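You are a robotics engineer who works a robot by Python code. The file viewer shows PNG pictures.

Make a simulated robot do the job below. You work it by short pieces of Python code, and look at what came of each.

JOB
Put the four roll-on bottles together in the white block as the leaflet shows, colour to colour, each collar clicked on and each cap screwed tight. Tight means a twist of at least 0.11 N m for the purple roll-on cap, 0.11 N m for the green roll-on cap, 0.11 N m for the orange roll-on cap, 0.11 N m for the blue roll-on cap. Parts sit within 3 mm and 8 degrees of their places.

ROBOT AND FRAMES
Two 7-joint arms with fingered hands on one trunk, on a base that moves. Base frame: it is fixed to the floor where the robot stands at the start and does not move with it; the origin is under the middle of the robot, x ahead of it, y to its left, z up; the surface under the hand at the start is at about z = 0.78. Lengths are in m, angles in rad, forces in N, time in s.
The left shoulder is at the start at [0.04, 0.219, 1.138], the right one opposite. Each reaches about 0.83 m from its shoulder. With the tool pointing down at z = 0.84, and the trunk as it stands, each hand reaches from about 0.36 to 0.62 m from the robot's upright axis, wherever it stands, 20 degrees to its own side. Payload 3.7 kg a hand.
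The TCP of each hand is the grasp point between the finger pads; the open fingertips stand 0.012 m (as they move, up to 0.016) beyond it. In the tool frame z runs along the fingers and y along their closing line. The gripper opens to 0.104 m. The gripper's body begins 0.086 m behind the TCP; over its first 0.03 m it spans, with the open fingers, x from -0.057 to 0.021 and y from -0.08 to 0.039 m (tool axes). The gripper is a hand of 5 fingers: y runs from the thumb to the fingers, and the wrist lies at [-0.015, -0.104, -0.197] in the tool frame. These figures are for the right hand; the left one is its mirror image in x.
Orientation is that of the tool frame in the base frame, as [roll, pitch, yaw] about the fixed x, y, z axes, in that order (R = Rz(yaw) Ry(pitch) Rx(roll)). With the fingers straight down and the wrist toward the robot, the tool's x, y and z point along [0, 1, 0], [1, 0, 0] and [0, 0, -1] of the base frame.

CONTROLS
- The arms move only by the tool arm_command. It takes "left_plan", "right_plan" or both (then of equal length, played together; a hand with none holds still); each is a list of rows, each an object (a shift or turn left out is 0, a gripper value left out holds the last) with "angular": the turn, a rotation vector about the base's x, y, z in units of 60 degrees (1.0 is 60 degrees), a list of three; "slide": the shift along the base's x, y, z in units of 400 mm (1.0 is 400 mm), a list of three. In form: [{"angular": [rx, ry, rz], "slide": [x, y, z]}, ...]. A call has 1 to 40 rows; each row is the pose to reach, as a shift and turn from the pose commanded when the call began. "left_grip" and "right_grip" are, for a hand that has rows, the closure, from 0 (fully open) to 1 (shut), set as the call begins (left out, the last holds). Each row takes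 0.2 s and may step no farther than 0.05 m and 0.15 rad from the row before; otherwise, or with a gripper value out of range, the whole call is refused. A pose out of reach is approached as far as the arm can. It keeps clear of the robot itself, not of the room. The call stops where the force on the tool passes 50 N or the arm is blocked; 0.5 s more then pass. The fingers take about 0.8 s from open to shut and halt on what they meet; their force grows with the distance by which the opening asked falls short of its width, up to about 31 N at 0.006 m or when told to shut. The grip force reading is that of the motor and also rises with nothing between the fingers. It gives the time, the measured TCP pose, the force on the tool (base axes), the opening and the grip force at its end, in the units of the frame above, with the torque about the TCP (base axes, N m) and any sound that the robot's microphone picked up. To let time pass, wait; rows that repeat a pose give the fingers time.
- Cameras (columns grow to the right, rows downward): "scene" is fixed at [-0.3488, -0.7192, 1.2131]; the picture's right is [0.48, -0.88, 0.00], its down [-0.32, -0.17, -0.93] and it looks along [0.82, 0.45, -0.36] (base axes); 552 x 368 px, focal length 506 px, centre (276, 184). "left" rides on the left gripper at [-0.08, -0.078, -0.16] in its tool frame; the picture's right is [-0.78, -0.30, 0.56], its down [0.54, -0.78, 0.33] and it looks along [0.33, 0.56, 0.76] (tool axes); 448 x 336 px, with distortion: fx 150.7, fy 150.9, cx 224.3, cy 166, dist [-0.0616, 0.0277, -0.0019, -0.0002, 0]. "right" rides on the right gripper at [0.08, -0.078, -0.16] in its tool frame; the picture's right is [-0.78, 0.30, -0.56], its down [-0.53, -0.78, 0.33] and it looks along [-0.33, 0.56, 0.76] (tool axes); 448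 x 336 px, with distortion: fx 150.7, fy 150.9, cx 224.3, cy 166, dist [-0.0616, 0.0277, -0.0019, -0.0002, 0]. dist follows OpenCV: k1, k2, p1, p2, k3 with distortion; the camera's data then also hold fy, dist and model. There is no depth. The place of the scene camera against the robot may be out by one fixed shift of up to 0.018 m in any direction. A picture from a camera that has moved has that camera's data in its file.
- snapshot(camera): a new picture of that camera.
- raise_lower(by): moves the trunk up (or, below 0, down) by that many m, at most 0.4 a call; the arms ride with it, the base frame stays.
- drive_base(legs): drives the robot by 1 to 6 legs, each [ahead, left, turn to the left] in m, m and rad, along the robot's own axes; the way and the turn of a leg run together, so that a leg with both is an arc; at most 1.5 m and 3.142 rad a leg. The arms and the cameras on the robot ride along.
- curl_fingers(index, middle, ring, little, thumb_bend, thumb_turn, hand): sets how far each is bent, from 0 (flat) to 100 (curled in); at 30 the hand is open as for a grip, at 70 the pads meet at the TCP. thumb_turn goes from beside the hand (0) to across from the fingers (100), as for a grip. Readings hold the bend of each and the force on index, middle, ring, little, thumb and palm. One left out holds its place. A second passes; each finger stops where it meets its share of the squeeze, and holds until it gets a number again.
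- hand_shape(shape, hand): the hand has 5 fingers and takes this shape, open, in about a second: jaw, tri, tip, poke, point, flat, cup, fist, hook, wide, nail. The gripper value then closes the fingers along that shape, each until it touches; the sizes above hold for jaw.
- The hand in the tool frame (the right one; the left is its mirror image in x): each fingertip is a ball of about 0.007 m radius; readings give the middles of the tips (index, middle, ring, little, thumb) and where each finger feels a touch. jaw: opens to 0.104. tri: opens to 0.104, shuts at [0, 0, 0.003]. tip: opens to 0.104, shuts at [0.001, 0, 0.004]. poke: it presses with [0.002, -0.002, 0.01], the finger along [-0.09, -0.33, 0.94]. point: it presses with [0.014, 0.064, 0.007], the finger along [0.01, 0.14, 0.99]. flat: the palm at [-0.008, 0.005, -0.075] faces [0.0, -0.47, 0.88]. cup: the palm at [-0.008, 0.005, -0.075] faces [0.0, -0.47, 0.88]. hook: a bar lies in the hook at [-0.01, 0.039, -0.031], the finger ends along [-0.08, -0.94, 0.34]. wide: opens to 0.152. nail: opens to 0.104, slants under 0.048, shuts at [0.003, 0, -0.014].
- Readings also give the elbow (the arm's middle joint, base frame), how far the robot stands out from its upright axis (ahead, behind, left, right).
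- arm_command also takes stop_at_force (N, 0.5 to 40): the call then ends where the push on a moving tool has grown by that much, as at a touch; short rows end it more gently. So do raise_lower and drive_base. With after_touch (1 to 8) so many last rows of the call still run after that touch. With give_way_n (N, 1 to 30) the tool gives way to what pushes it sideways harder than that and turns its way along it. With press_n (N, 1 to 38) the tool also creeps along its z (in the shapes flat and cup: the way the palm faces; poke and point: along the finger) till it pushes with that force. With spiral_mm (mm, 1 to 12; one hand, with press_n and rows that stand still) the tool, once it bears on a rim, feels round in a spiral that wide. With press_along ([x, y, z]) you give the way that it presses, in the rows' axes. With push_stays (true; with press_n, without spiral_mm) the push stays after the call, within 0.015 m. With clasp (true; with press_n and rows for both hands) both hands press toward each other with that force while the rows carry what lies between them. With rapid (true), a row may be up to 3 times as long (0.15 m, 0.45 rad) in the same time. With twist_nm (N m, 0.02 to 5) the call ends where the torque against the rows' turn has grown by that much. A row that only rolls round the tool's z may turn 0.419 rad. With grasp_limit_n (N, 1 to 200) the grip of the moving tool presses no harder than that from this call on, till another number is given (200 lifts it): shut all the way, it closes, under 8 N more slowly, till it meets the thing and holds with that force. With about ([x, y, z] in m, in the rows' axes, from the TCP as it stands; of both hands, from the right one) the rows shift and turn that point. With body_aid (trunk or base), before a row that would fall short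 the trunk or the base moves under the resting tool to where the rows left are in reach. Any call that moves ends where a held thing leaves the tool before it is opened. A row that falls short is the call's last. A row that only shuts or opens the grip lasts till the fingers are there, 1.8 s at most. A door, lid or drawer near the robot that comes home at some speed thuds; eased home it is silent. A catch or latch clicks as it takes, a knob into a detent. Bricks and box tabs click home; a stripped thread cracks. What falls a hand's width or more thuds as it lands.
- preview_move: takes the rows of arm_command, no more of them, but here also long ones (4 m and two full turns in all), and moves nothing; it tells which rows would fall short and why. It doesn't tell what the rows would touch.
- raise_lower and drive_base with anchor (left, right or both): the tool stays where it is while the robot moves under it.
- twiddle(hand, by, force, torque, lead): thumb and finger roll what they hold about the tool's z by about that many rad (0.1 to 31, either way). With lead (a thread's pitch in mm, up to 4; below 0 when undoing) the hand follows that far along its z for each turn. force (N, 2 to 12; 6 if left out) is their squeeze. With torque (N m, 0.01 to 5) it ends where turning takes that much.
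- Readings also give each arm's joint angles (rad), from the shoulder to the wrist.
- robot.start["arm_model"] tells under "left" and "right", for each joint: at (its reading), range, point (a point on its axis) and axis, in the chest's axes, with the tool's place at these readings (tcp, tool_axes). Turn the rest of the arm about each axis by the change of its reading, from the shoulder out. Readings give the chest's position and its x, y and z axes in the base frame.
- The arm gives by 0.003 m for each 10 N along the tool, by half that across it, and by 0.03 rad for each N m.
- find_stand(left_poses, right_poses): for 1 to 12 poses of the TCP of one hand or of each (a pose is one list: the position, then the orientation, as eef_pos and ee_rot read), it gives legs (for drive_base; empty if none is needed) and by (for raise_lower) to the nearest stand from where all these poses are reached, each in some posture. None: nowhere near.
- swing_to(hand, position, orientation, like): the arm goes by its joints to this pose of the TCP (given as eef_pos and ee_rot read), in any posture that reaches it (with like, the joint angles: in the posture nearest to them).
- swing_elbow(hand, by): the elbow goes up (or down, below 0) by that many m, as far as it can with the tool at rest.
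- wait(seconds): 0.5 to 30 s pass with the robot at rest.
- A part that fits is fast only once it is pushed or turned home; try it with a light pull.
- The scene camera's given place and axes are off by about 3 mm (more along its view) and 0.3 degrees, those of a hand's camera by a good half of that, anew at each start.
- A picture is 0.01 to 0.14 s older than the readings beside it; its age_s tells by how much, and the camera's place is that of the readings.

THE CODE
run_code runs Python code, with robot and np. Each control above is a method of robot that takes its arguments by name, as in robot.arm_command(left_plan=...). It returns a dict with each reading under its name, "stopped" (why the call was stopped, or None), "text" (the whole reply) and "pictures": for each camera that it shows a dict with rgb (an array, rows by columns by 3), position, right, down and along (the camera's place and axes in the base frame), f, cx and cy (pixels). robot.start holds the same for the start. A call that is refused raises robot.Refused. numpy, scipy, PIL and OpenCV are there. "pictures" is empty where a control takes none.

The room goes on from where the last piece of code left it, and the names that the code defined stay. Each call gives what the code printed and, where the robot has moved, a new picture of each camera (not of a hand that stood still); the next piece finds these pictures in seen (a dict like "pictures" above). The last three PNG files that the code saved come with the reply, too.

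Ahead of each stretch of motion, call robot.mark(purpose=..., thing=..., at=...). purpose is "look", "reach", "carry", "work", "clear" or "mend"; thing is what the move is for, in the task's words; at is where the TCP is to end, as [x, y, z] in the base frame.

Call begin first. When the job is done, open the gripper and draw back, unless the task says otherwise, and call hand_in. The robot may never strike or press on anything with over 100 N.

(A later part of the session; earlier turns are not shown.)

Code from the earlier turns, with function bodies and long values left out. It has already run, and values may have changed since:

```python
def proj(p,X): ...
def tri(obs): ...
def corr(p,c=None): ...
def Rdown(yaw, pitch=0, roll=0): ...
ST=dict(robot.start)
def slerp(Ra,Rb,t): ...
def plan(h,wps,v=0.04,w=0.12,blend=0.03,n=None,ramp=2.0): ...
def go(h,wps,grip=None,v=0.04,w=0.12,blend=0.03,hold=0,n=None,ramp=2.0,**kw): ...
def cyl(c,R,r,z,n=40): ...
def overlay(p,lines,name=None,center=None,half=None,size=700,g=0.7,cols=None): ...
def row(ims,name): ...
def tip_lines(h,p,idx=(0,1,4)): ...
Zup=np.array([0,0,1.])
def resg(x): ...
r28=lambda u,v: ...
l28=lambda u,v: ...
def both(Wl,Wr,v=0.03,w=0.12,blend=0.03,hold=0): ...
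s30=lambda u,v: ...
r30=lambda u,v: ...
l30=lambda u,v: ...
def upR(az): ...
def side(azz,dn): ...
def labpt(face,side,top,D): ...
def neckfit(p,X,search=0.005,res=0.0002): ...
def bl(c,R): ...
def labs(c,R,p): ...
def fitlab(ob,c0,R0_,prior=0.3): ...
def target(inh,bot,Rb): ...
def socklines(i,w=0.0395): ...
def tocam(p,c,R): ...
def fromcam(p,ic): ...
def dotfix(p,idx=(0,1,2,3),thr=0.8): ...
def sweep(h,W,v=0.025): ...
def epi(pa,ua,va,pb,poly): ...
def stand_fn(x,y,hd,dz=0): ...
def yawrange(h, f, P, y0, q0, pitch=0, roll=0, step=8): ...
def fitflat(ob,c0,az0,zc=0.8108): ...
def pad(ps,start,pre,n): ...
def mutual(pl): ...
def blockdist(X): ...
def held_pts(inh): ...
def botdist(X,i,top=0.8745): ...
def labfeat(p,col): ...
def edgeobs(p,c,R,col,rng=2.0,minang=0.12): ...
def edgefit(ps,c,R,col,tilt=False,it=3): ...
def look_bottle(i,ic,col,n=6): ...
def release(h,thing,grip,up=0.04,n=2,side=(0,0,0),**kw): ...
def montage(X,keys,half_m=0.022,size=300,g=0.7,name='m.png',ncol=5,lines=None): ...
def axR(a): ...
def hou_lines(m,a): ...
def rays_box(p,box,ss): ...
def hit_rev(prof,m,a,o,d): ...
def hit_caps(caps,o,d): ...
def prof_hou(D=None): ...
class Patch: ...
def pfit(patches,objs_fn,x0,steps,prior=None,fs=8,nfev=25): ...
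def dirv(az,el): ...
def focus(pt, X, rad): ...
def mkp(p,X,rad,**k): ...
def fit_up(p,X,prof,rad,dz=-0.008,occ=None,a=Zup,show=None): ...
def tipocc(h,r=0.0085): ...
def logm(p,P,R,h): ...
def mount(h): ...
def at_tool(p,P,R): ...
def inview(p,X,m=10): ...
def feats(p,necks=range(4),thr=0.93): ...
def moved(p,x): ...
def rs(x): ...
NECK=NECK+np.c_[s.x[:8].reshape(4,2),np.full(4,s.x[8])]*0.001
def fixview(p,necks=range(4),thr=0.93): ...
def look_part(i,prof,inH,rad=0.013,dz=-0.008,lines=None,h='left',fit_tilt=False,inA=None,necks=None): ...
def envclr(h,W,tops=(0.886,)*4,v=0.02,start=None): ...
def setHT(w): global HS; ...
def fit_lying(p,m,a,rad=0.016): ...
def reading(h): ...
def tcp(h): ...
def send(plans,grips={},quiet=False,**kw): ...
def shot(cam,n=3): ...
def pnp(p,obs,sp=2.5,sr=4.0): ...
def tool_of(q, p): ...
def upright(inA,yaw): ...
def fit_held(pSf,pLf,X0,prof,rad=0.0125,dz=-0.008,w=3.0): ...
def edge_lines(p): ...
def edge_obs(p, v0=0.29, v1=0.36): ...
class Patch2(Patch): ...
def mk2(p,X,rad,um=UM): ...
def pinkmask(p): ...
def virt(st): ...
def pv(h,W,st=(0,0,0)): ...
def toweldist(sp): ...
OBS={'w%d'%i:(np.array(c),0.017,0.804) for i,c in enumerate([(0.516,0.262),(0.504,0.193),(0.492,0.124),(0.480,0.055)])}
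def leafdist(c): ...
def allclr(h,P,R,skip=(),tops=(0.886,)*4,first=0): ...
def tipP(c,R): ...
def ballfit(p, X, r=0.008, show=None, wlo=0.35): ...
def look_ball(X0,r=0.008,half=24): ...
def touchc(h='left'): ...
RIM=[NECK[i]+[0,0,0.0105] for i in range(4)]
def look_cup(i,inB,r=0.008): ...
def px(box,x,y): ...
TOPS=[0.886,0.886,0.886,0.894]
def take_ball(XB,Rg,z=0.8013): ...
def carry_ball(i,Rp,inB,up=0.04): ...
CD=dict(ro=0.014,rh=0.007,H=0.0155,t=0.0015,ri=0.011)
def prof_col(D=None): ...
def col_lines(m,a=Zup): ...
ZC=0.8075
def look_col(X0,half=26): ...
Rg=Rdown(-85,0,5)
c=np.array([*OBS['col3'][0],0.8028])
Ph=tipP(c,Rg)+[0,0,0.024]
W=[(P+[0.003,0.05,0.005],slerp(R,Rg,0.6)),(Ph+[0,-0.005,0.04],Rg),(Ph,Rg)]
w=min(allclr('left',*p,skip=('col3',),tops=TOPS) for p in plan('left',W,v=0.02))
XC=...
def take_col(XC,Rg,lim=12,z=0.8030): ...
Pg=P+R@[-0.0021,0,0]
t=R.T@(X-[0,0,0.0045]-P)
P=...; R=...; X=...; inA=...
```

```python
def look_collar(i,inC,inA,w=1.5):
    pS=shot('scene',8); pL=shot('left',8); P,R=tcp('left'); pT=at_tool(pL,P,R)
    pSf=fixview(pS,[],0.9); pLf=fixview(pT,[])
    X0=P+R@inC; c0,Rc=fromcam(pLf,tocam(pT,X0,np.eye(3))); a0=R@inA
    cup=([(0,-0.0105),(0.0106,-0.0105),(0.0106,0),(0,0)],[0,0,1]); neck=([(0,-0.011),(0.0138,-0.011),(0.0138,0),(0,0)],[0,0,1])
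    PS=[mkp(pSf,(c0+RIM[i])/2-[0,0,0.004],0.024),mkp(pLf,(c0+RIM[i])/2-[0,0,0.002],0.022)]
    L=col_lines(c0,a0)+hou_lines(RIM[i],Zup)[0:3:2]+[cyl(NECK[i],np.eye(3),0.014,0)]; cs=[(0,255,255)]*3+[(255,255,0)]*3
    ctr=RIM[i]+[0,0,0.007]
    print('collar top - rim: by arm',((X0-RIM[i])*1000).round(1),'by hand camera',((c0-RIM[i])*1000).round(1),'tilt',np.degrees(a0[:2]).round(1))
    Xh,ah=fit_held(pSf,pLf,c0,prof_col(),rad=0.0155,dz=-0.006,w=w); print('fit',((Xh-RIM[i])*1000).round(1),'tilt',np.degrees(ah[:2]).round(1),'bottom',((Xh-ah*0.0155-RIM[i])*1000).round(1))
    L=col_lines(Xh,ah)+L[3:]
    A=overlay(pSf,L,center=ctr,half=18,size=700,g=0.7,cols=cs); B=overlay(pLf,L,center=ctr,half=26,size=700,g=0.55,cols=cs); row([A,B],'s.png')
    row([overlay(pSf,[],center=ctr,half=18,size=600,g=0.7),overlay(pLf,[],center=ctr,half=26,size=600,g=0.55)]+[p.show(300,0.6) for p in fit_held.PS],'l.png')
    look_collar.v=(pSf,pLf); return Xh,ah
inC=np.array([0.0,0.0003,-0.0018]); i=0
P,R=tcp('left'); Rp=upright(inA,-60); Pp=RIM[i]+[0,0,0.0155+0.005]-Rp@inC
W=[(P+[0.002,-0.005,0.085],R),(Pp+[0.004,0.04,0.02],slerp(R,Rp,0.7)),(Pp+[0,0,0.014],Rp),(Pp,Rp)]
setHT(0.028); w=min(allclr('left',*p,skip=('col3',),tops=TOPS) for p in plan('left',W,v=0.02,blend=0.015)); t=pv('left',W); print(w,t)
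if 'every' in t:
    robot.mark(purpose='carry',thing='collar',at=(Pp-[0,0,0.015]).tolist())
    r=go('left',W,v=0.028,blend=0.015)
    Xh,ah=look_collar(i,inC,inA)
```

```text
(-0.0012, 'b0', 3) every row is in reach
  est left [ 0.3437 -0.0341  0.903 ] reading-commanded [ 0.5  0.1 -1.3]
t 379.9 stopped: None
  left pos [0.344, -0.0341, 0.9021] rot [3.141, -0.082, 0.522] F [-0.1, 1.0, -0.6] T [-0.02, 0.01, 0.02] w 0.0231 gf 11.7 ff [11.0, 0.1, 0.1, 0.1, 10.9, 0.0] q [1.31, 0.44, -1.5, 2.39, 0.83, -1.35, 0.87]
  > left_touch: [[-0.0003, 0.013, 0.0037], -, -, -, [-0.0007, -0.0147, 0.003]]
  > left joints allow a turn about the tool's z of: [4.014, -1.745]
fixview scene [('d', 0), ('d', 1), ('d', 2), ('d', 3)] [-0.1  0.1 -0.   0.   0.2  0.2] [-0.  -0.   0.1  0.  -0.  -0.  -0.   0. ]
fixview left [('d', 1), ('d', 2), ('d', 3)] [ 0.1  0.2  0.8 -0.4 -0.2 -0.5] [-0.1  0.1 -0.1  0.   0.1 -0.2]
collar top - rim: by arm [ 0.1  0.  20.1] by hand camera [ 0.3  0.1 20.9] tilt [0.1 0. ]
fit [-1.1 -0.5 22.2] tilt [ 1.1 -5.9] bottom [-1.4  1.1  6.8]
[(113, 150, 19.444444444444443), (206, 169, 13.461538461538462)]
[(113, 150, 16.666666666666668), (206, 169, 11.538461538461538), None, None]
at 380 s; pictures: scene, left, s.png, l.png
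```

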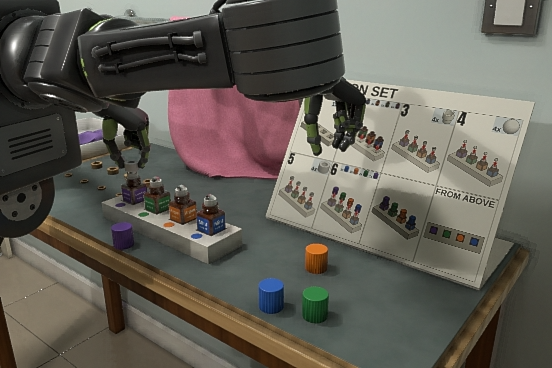

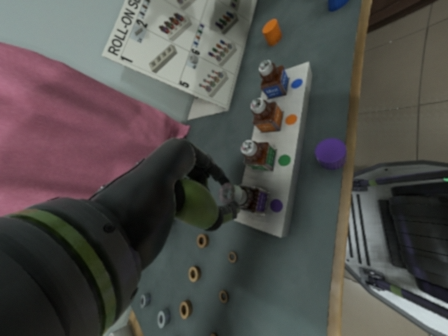

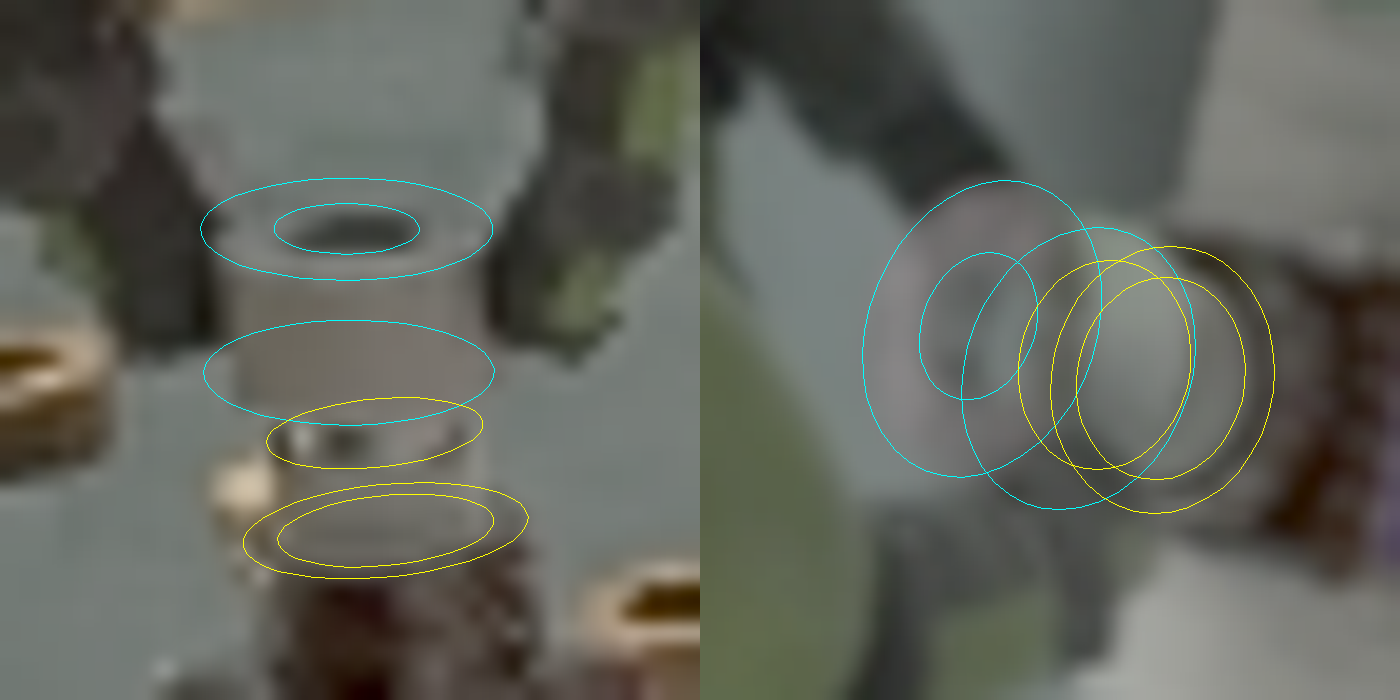

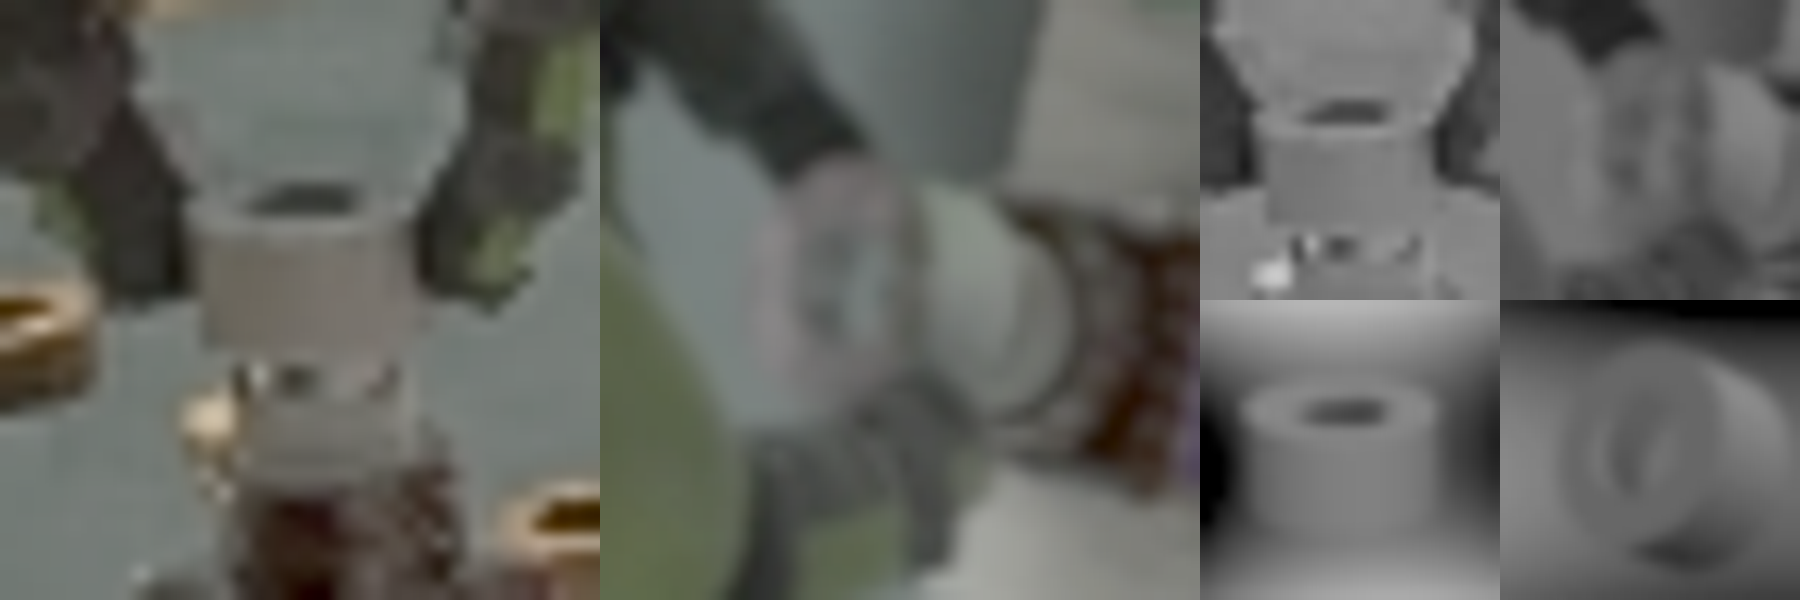

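```python
pSf,pLf=look_collar.v; bS,bL=(113,150,16.666666666666668),(206,169,11.538461538461538)
Xb,e1=tri([(pSf,*px(bS,302,200)),(pLf,*px(bL,243,290))]); print(((Xb-RIM[0])*1000).round(1),e1)
Xh,ah=fit_held(pSf,pLf,Xb,prof_col(),rad=0.0145,dz=-0.004,w=12); print('fit',((Xh-RIM[0])*1000).round(1),np.degrees(ah[:2]).round(1))
L=col_lines(Xb)+hou_lines(RIM[0],Zup)[0:3:2]+[cyl(NECK[0],np.eye(3),0.014,0)]; cs=[(0,255,255)]*3+[(255,255,0)]*3; ctr=RIM[0]+[0,0,0.007]
def contrast(p,X,half,g=1.0):
    q=dict(p); u,v=proj(corr(p),X)[0].astype(int); a=p['rgb'].astype(float); s=a[max(0,v-half):v+half,max(0,u-half):u+half]; lo,hi=np.percentile(s,3),np.percentile(s,99); q['rgb']=np.clip((a-lo)/(hi-lo)*255,0,255); return q
a,b=contrast(pSf,ctr,14),contrast(pLf,ctr,18)
row([overlay(a,L,center=ctr,half=18,size=700,g=1,cols=cs),overlay(b,L,center=ctr,half=22,size=700,g=1,cols=cs)],'s.png')
row([overlay(a,[],center=ctr,half=18,size=700,g=1),overlay(b,[],center=ctr,half=22,size=700,g=1)],'l.png')
```

```text
[-0.4  0.3 21. ] [0.0005584226410224214, 0.0005584226410225584]
fit [-0.2 -0.4 21.1] [ 1.2 -0.5]
[(113, 150, 19.444444444444443), (210, 173, 15.909090909090908)]
[(113, 150, 19.444444444444443), (210, 173, 15.909090909090908)]
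at 380 s; pictures: s.png, l.png
```

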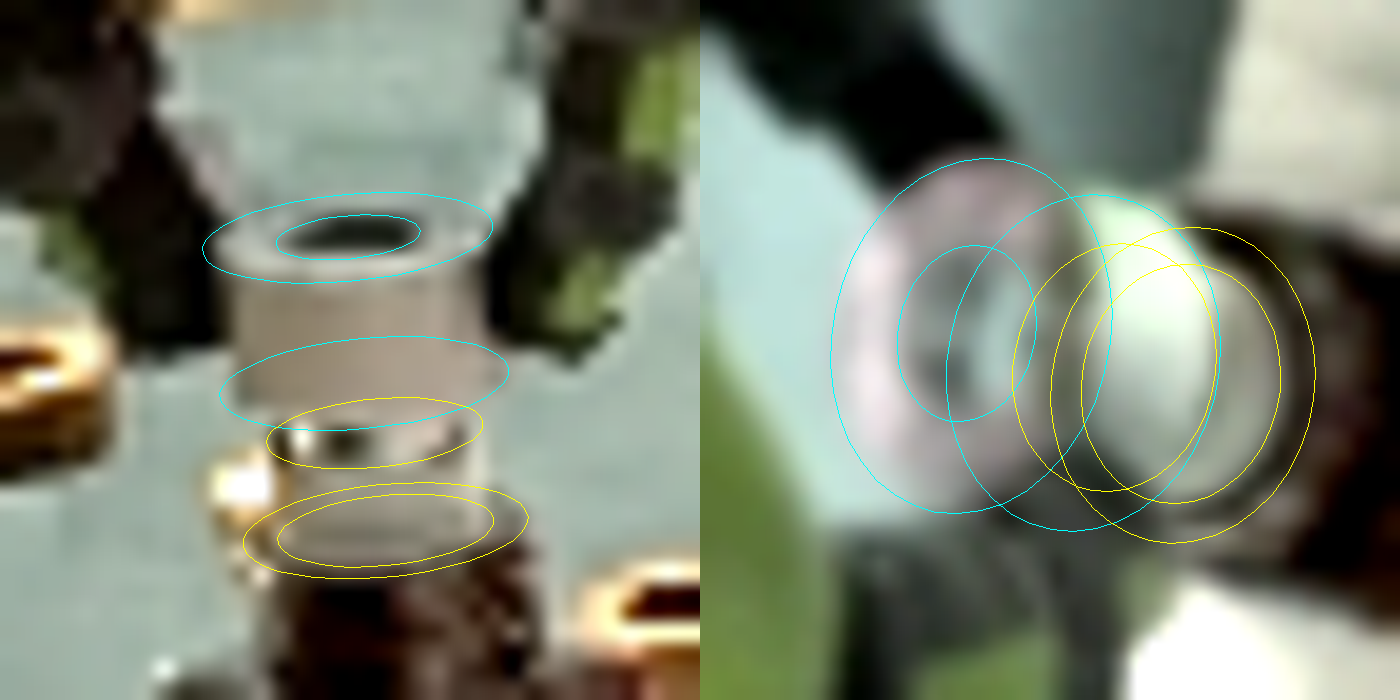

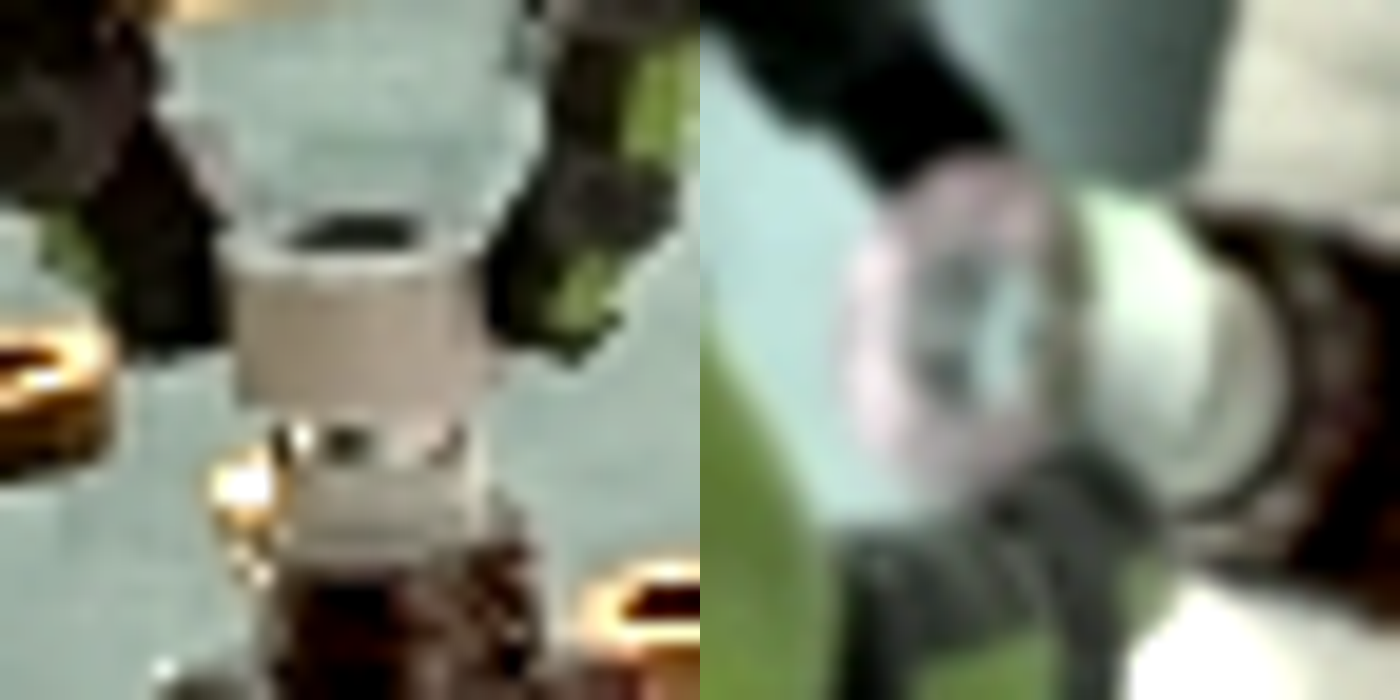

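```python
P0,R=tcp('left'); top0=Xb.copy()
robot.mark(purpose='work',thing='collar (press on till it clicks)',at=(P0-[0,0,0.016]).tolist())
r=go('left',[(P0+[0.0002,-0.0002,-0.018],R)],v=0.004,ramp=1.0,stop_at_force=4)
print(r['text'][-400:]); P,_=tcp('left'); print('travel',((P-P0)*1000).round(1))
def peek(i,top=None,half=18):
    pS=shot('scene',8); pL=shot('left',6); P,R=tcp('left'); pSf=fixview(pS,[],0.9); pLf=fixview(at_tool(pL,P,R),[]); ctr=RIM[i]+[0,0,0.001]
    top=NECK[i]+[0,0,CD['H']] if top is None else top
    L=col_lines(top)+[cyl(NECK[i],np.eye(3),0.014,0)]; cs=[(0,255,255)]*3+[(255,255,0)]
    a,b=contrast(pSf,ctr,14),contrast(pLf,ctr,18)
    row([overlay(a,L,center=ctr,half=half,size=600,g=1,cols=cs),overlay(a,[],center=ctr,half=half,size=600,g=1),overlay(b,[],center=ctr,half=22,size=600,g=1)],'s.png'); peek.v=(pSf,pLf)
peek(0,top0+P-P0)
```

```text
est left [ 0.3442 -0.0344  0.8958] reading-commanded [ 2.2 -1.   0.1]
t 381.3 stopped: stopped in row 4 (left hand): the force on the tool changed by as much as was asked; the commanded pose now lies on the row's line, as far along as the tool got
  left pos [0.3459, -0.0352, 0.8959] rot [3.139, -0.084, 0.521] F [0.3, 0.3, 1.2] T [-0.01, 0.01, -0.02] w 0.0231 gf 12.4 ff [11.3, 0.0, 0.0, 0.1, 11.7, 0.0] q [1.29, 0.44, -1.51, 2.38, 0.81, -1.34, 0.86]
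  > left_touch: [[-0.0002, 0.013, 0.0033], -, -, -, [-0.0005, -0.0147, 0.0027]]
  > left joints allow a turn about the tool's z of: [4.014, -1.745]
  > stopped in row 4 (left hand): the force on the tool changed by as much as was asked; the commanded pose now lies on the row's line, as far along as the tool got
 (down, up): [-0.375, 0.097]
robot x, y, heading: [0.0445, 0.0022, 0.001]
stands out: [0.407, 0.36, 0.399, 0.602]
chest position: [0.0469, -0.0023, 1.136]
chest axes: [[1.0, -0.0002, -0.0006], [0.0002, 1.0, 0.0016], [0.0006, -0.0016, 1.0]]
stopped in row 4 (left hand): the force on the tool changed by as much as was asked; the commanded pose now lies on the row's line, as far along as the tool got
travel [ 0.5 -0.3 -7.1]
fixview scene [('d', 0), ('d', 1), ('d', 2), ('d', 3)] [-0.1  0.1 -0.   0.   0.2  0.2] [-0.  -0.   0.1  0.  -0.  -0.  -0.   0. ]
fixview left [('d', 1), ('d', 2), ('d', 3)] [ 0.9 -0.3  1.4 -0.9 -1.  -0.5] [-0.2  0.1  0.  -0.1  0.1 -0.1]
[(114, 153, 16.666666666666668), (114, 153, 16.666666666666668), (211, 173, 13.636363636363637)]
at 381 s; pictures: scene, left, s.png
```

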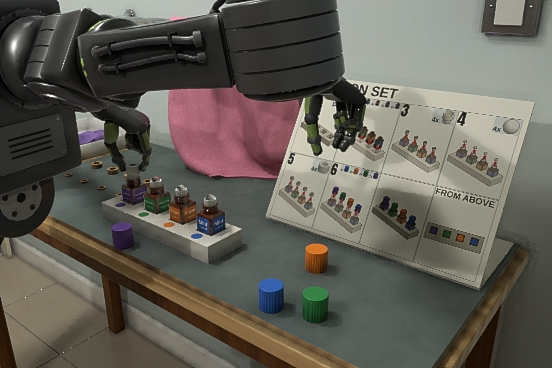

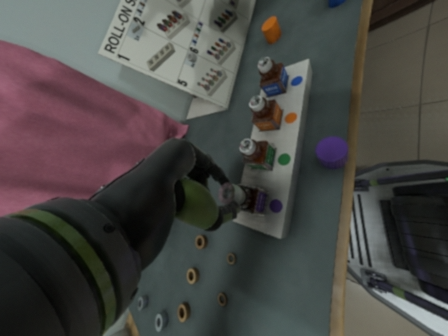

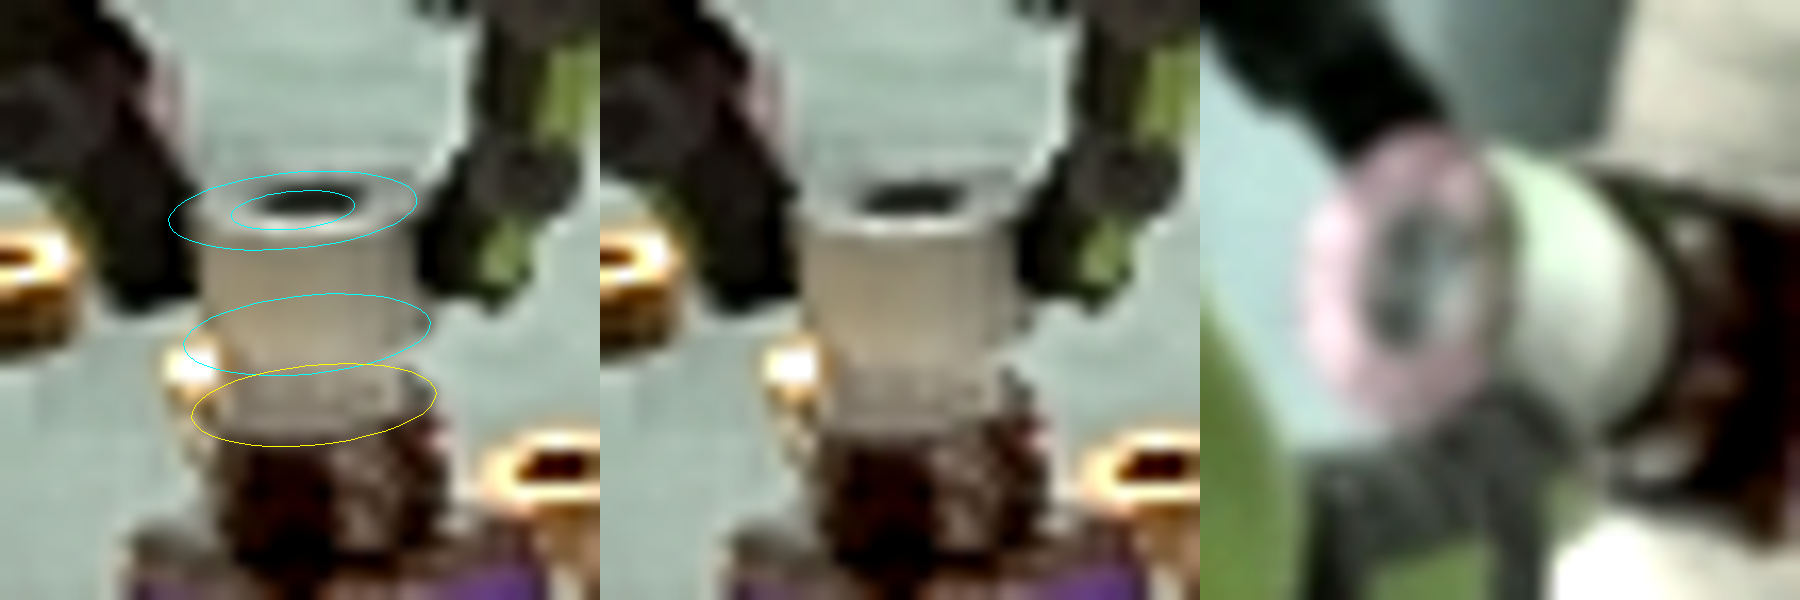

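```python
pSf,pLf=peek.v; bS,bL=(114,153,16.666666666666668),(211,173,13.636363636363637)
Xb,e1=tri([(pSf,*px(bS,308,201)),(pLf,*px(bL,208,278))]); print(((Xb-RIM[0])*1000).round(1),e1)
Xh,ah=fit_held(pSf,pLf,Xb,prof_col(),rad=0.0145,dz=-0.004,w=6); print('fit',((Xh-RIM[0])*1000).round(1),np.degrees(ah[:2]).round(1))
L=col_lines(Xb)+hou_lines(RIM[0],Zup)[0:3:2]+[cyl(NECK[0],np.eye(3),0.014,0)]; cs=[(0,255,255)]*3+[(255,255,0)]*3; ctr=RIM[0]+[0,0,0.003]
a,b=contrast(pSf,ctr,14),contrast(pLf,ctr,18)
row([overlay(a,L,center=ctr,half=18,size=700,g=1,cols=cs),overlay(b,L,center=ctr,half=22,size=700,g=1,cols=cs)],'s.png')
```

```text
[ 1.6 -1.2 14.8] [8.86461874354468e-05, 8.864618743549898e-05]
fit [ 1.5 -1.7 15.3] [ 2.4 -0.2]
[(114, 152, 19.444444444444443), (210, 173, 15.909090909090908)]
at 381 s; pictures: s.png
```

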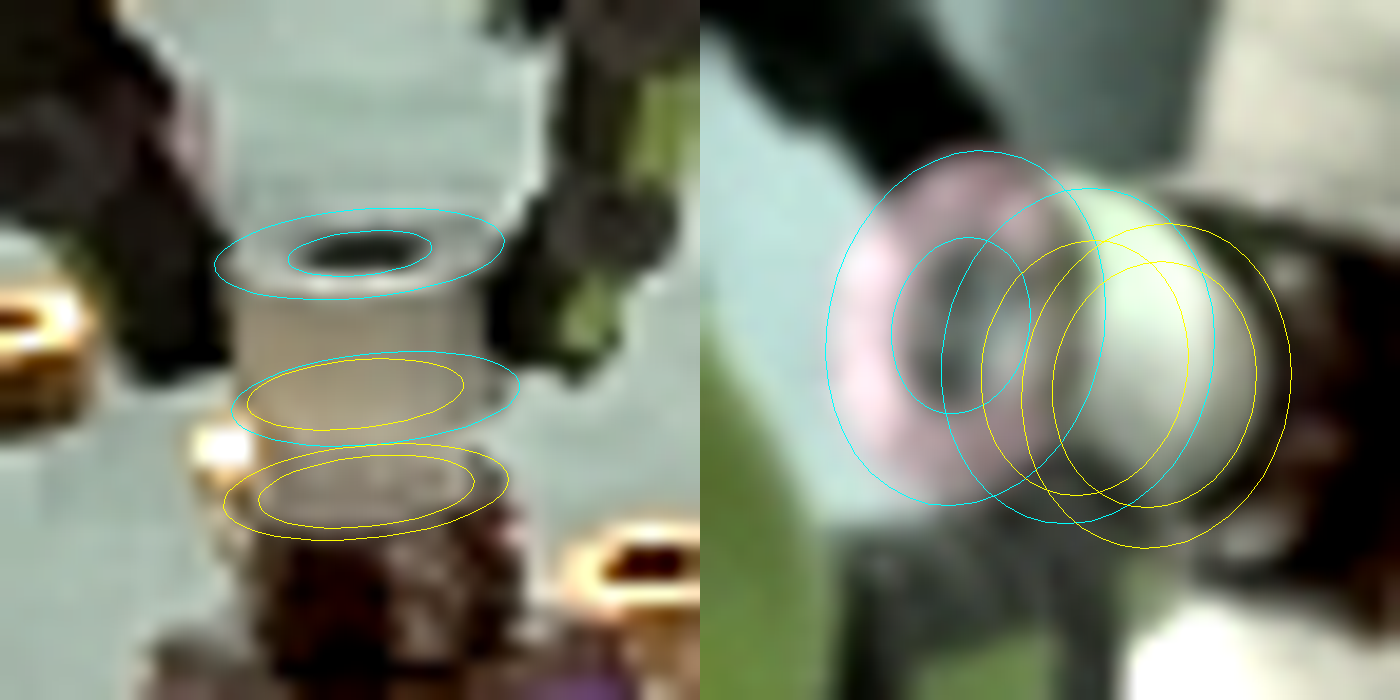

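```python
P1,R=tcp('left'); top1=Xb.copy(); d=np.array([-0.0015,0.0010,0])
ps=[(P1+d+[0,0,0.0004],R)]*2+[(P1+d+[0,0,-z],R) for z in (0.003,0.006,0.009,0.012)]
r=send({'left':ps},stop_at_force=4); P,_=tcp('left'); print('travel',((P-P1)*1000).round(1))
peek(0,top1+P-P1)
```

```text
est left [ 0.343  -0.0334  0.8946] reading-commanded [1.4 0.1 0. ]
t 382.7 stopped: stopped in row 5 (left hand): the force on the tool changed by as much as was asked; the commanded pose now lies on the row's line, as far along as the tool got
  left pos [0.3441, -0.0333, 0.8946] rot [3.139, -0.084, 0.521] F [-0.4, 0.9, -0.2] T [-0.02, -0.01, 0.01] w 0.0232 gf 11.8 ff [11.4, 0.0, 0.1, 0.0, 11.3, 0.1] q [1.29, 0.45, -1.51, 2.39, 0.81, -1.34, 0.86]
  > left_touch: [[0.0002, 0.0133, 0.0038], -, -, -, [-0.0008, -0.0133, 0.0027]]
  > left joints allow a turn about the tool's z of: [4.014, -1.745]
  > stopped in row 5 (left hand): the force on the tool changed by as much as was asked; the commanded pose now lies on the row's line, as far along as the tool got
travel [-1.2  1.  -1.2]
fixview scene [('d', 0), ('d', 1), ('d', 2), ('d', 3)] [-0.1  0.1 -0.   0.   0.2  0.2] [-0.  -0.   0.1  0.  -0.  -0.  -0.   0. ]
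fixview left [('d', 1), ('d', 2), ('d', 3)] [ 0.9  0.6  1.2 -0.4 -0.9 -0.1] [-0.2  0.2 -0.  -0.   0.1 -0.2]
[(114, 153, 16.666666666666668), (114, 153, 16.666666666666668), (210, 172, 13.636363636363637)]
at 383 s; pictures: scene, s.png
```

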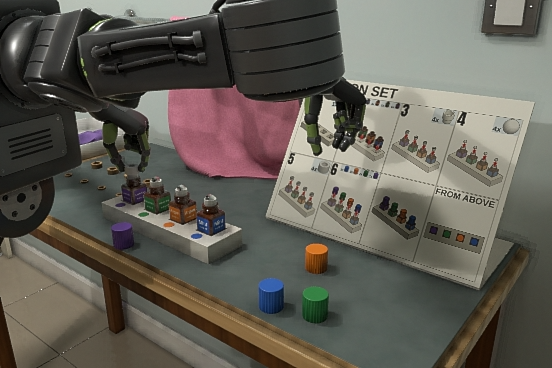

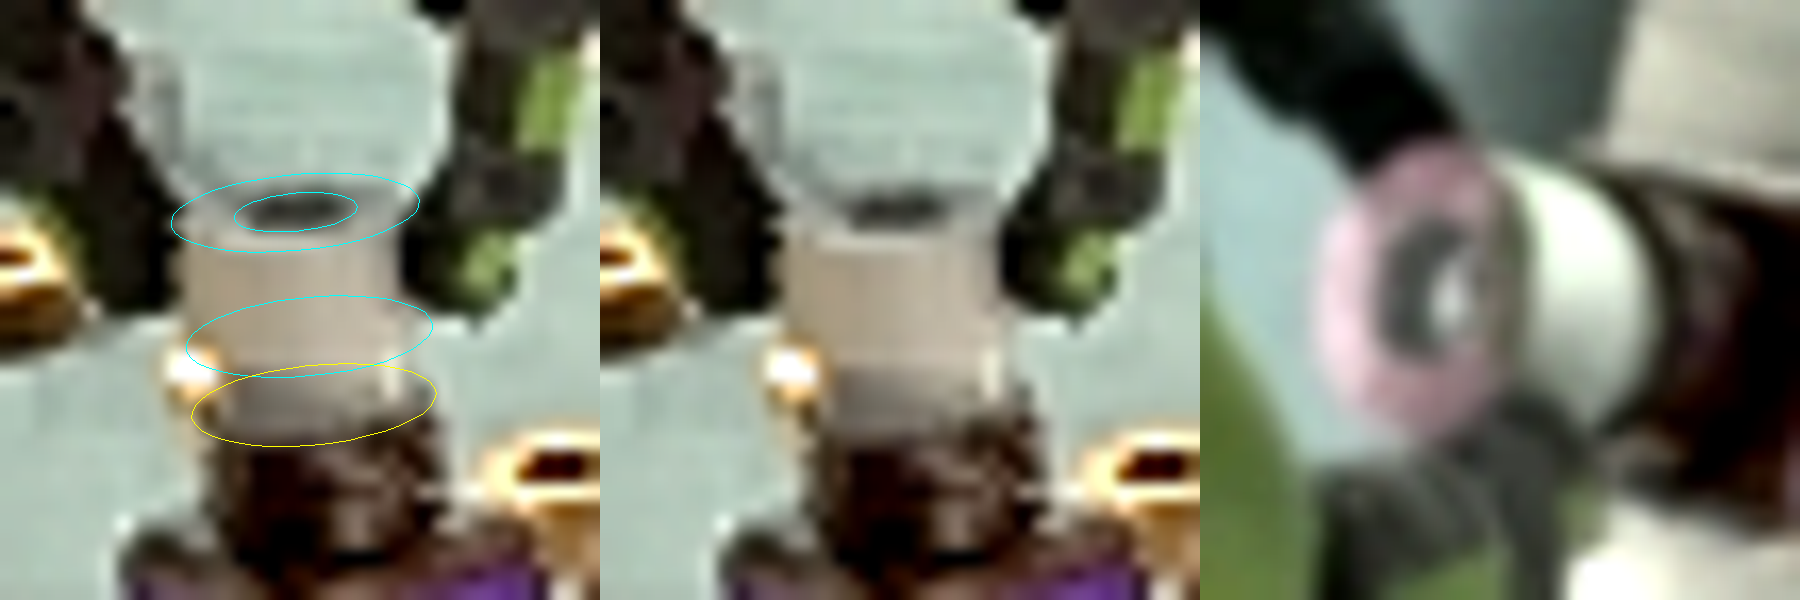

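```python
P2,R=tcp('left'); top2=top1+P2-P1; Pm0=reading('left')[0]
r=send({'left':[(P2,R)]*4},{'left':1.0},grasp_limit_n=17,press_n=14,press_along=[0,0,-1],spiral_mm=2.5)
P,_=tcp('left'); print('travel',((P-Pm0)*1000).round(1)); print({k:v for k,v in r.items() if 'sound' in k or 'heard' in k})
peek(0,top2+P-Pm0)
```

```text
t 385.3 stopped: stopped in row 4 (left hand): it sank and bears again, or is held from two sides; the commanded pose is now the measured one
  left pos [0.3443, -0.0333, 0.8863] rot [3.13, -0.087, 0.529] F [-0.21, -0.24, 6.14] T [0.01, 0.0, -0.01] w 0.0215 gf 17.3 ff [15.5, 0.0, 0.0, 0.1, 16.1, 0.0] q [1.26, 0.45, -1.53, 2.39, 0.76, -1.34, 0.87]
  > left_touch: [[0.0001, 0.0134, 0.0042], -, -, -, [-0.0007, -0.0136, 0.004]]
  > left joints allow a turn about the tool's z of: [4.014, -1.745]
  > the left tool went since the first touch: [-0.0001, -0.0006, -0.0014]
  > heard: snap
  > stopped in row 4 (left hand): it sank and bears again, or is held from two sides; the commanded pose is now the measured one
travel [ 0.2  0.  -8.3]
{'heard': 'snap'}
fixview scene [('d', 0), ('d', 1), ('d', 2), ('d', 3)] [-0.1  0.  -0.  -0.   0.2  0.1] [ 0.  -0.   0.   0.  -0.1 -0.   0.   0. ]
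fixview left [('d', 1), ('d', 2), ('d', 3)] [-0.  -0.3  0.1 -0.  -0.  -0.8] [-0.1 -0.1 -0.1  0.1  0.2 -0. ]
[(114, 153, 16.666666666666668), (114, 153, 16.666666666666668), (205, 171, 13.636363636363637)]
at 385 s; pictures: scene, left, s.png
```

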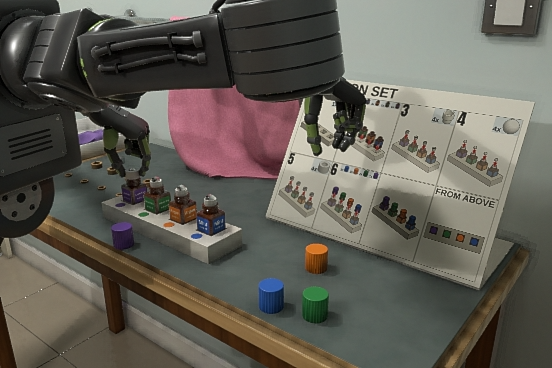

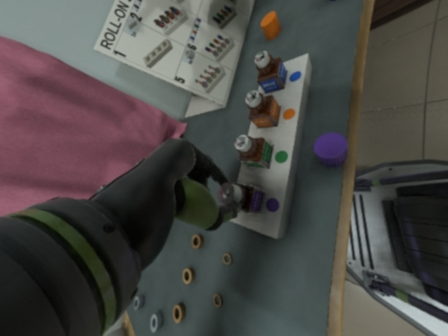

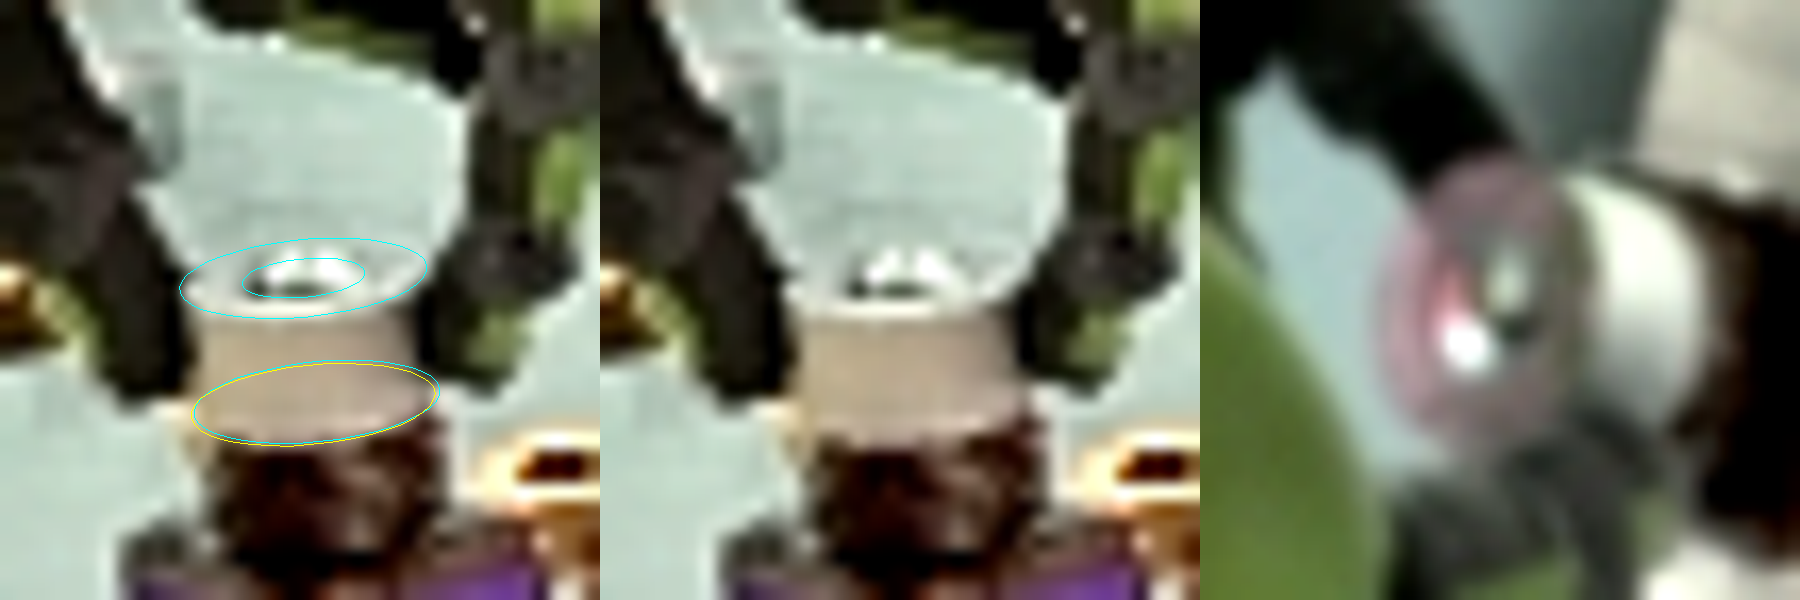

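```python
pA=shot('scene',8); P3,R=tcp('left')
robot.mark(purpose='work',thing='collar (light pull to check it holds)',at=(P3+[0,0,0.004]).tolist())
r=send({'left':[(P3+[0,0,z],R) for z in (0.002,0.004,0.0055)]+[(P3+[0,0,0.0055],R)]*2})
pB=shot('scene',8)
def cmp2(pA,pB,i,name='s.png'):
    ctr=NECK[i]-[0,0,0.012]; ims=[overlay(p,[cyl(NECK[i],np.eye(3),0.014,0),cyl(NECK[i],np.eye(3),0.014,CD['H'])],center=ctr,half=26,size=520,g=0.7) for p in (pA,pB)]
    q=dict(pB); q['rgb']=np.clip(np.abs(pA['rgb'].astype(float)-pB['rgb'].astype(float))*4,0,255); ims.append(overlay(q,[],center=ctr,half=26,size=520,g=1)); row(ims,name)
cmp2(pA,pB,0)
```

```text
est left [ 0.3442 -0.0334  0.8914] reading-commanded [-0.3 -0.4 -2.1]
t 386.5 stopped: None
  left pos [0.344, -0.0337, 0.8897] rot [3.132, -0.087, 0.531] F [-0.25, 0.38, -1.41] T [-0.01, 0.02, 0.03] w 0.0211 gf 17.1 ff [15.4, 0.1, 0.0, 0.1, 15.7, 0.1] q [1.26, 0.44, -1.52, 2.39, 0.77, -1.35, 0.87]
  > left_touch: [[0.001, 0.0132, 0.0036], -, -, -, [-0.002, -0.0138, 0.0034]]
  > left joints allow a turn about the tool's z of: [4.014, -1.745]
[(107, 157, 10.0), (107, 157, 10.0), (107, 157, 10.0)]
at 387 s; pictures: scene, s.png
```

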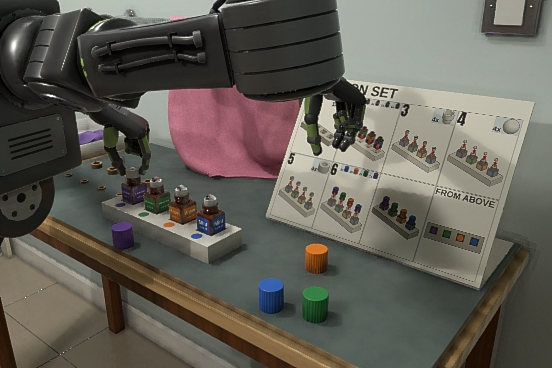

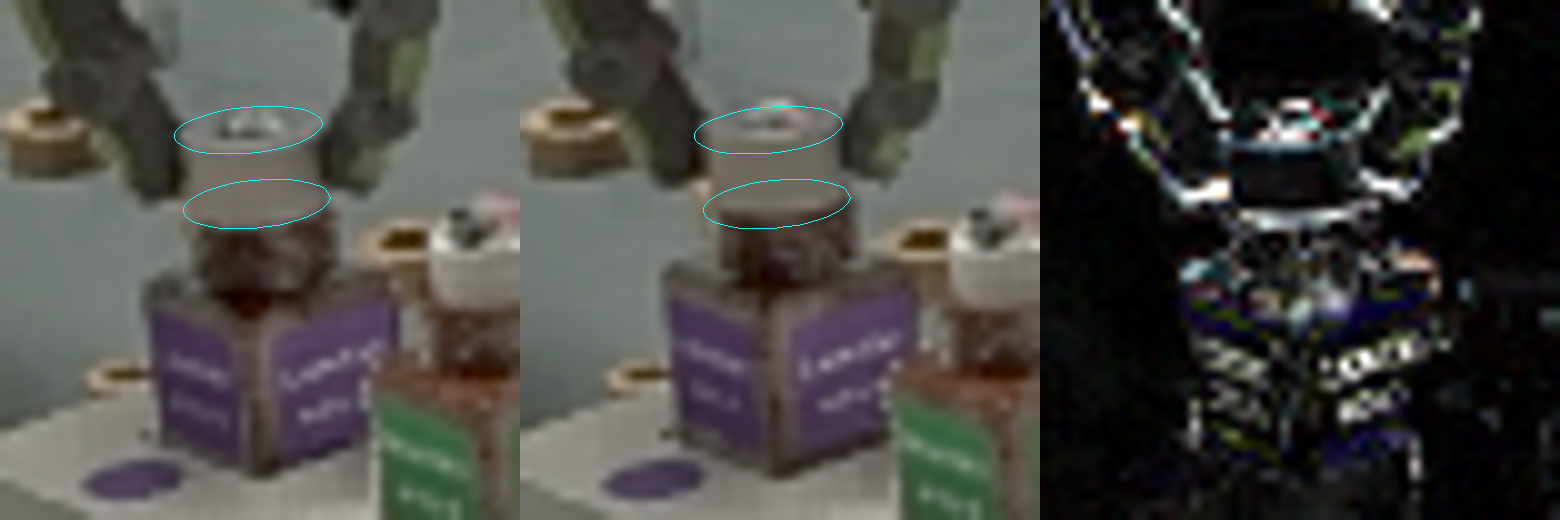

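```python
P,R=tcp('left')
r=go('left',[(P-[0,0,0.006],R)],v=0.003,ramp=1.0,stop_at_force=3)
r=release('left','collar',0.58,up=0.022,n=2)
OBS.pop('col3',None); setHT(0.043)
Rg=Rdown(-85,0,5); c=np.array([*OBS['col2'][0],0.8028]); Ph=tipP(c,Rg)+[0,0,0.024]; P,R=tcp('left')
W=[(P+[0.05,0.06,0.008],slerp(R,Rg,0.3)),(Ph+[-0.03,-0.03,0.05],Rg),(Ph,Rg)]
w=min(allclr('left',*p,skip=('col2',),tops=TOPS) for p in plan('left',W,v=0.02)); t=pv('left',W); print(w,t)
if w[0]>0.004 and 'every' in t:
    robot.mark(purpose='reach',thing='collar',at=tipP(c,Rg).tolist())
    r=go('left',W,v=0.035)
    XC=look_col(np.array([*OBS['col2'][0],ZC]))
pS=shot('scene',8); cmp2(pA,pS,0)
```

```text
est left [ 0.344  -0.0336  0.8858] reading-commanded [-1.3 -0.9  0. ]
t 388.0 stopped: stopped in row 4 (left hand): the force on the tool changed by as much as was asked; the commanded pose now lies on the row's line, as far along as the tool got
  left pos [0.3429, -0.0343, 0.8858] rot [3.132, -0.087, 0.531] F [-1.4, 0.8, -0.4] T [-0.02, -0.01, 0.04] w 0.0214 gf 17.0 ff [15.4, 0.0, 0.1, 0.0, 16.0, 0.0] q [1.26, 0.45, -1.52, 2.39, 0.76, -1.34, 0.87]
  > left_touch: [[-0.0002, 0.0134, 0.0048], -, -, -, [0.0004, -0.014, 0.0029]]
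  > left joints allow a turn about the tool's z of: [4.014, -1.745]
  > stopped in row 4 (left hand): the force on the tool changed by as much as was asked; the commanded pose now lies on the row's line, as far along as the tool got
  est left [ 0.3442 -0.0339  0.9072] reading-commanded [ 0.7 -1.1 -2. ]
t 390.1 stopped: None
  left pos [0.3447, -0.0347, 0.9058] rot [3.132, -0.087, 0.529] F [-0.2, 0.7, 0.0] T [-0.02, -0.02, 0.0] w 0.044 gf 0.1 ff [0.1, 0.0, 0.0, 0.0, 0.1, 0.1] q [1.3, 0.44, -1.48, 2.4, 0.83, -1.37, 0.87]
  > left joints allow a turn about the tool's z of: [4.014, -1.745]
(0.004, 'b0', 0) every row is in reach
[(107, 157, 10.0), (107, 157, 10.0), (107, 157, 10.0)]
at 390 s; pictures: scene, left, s.png
```

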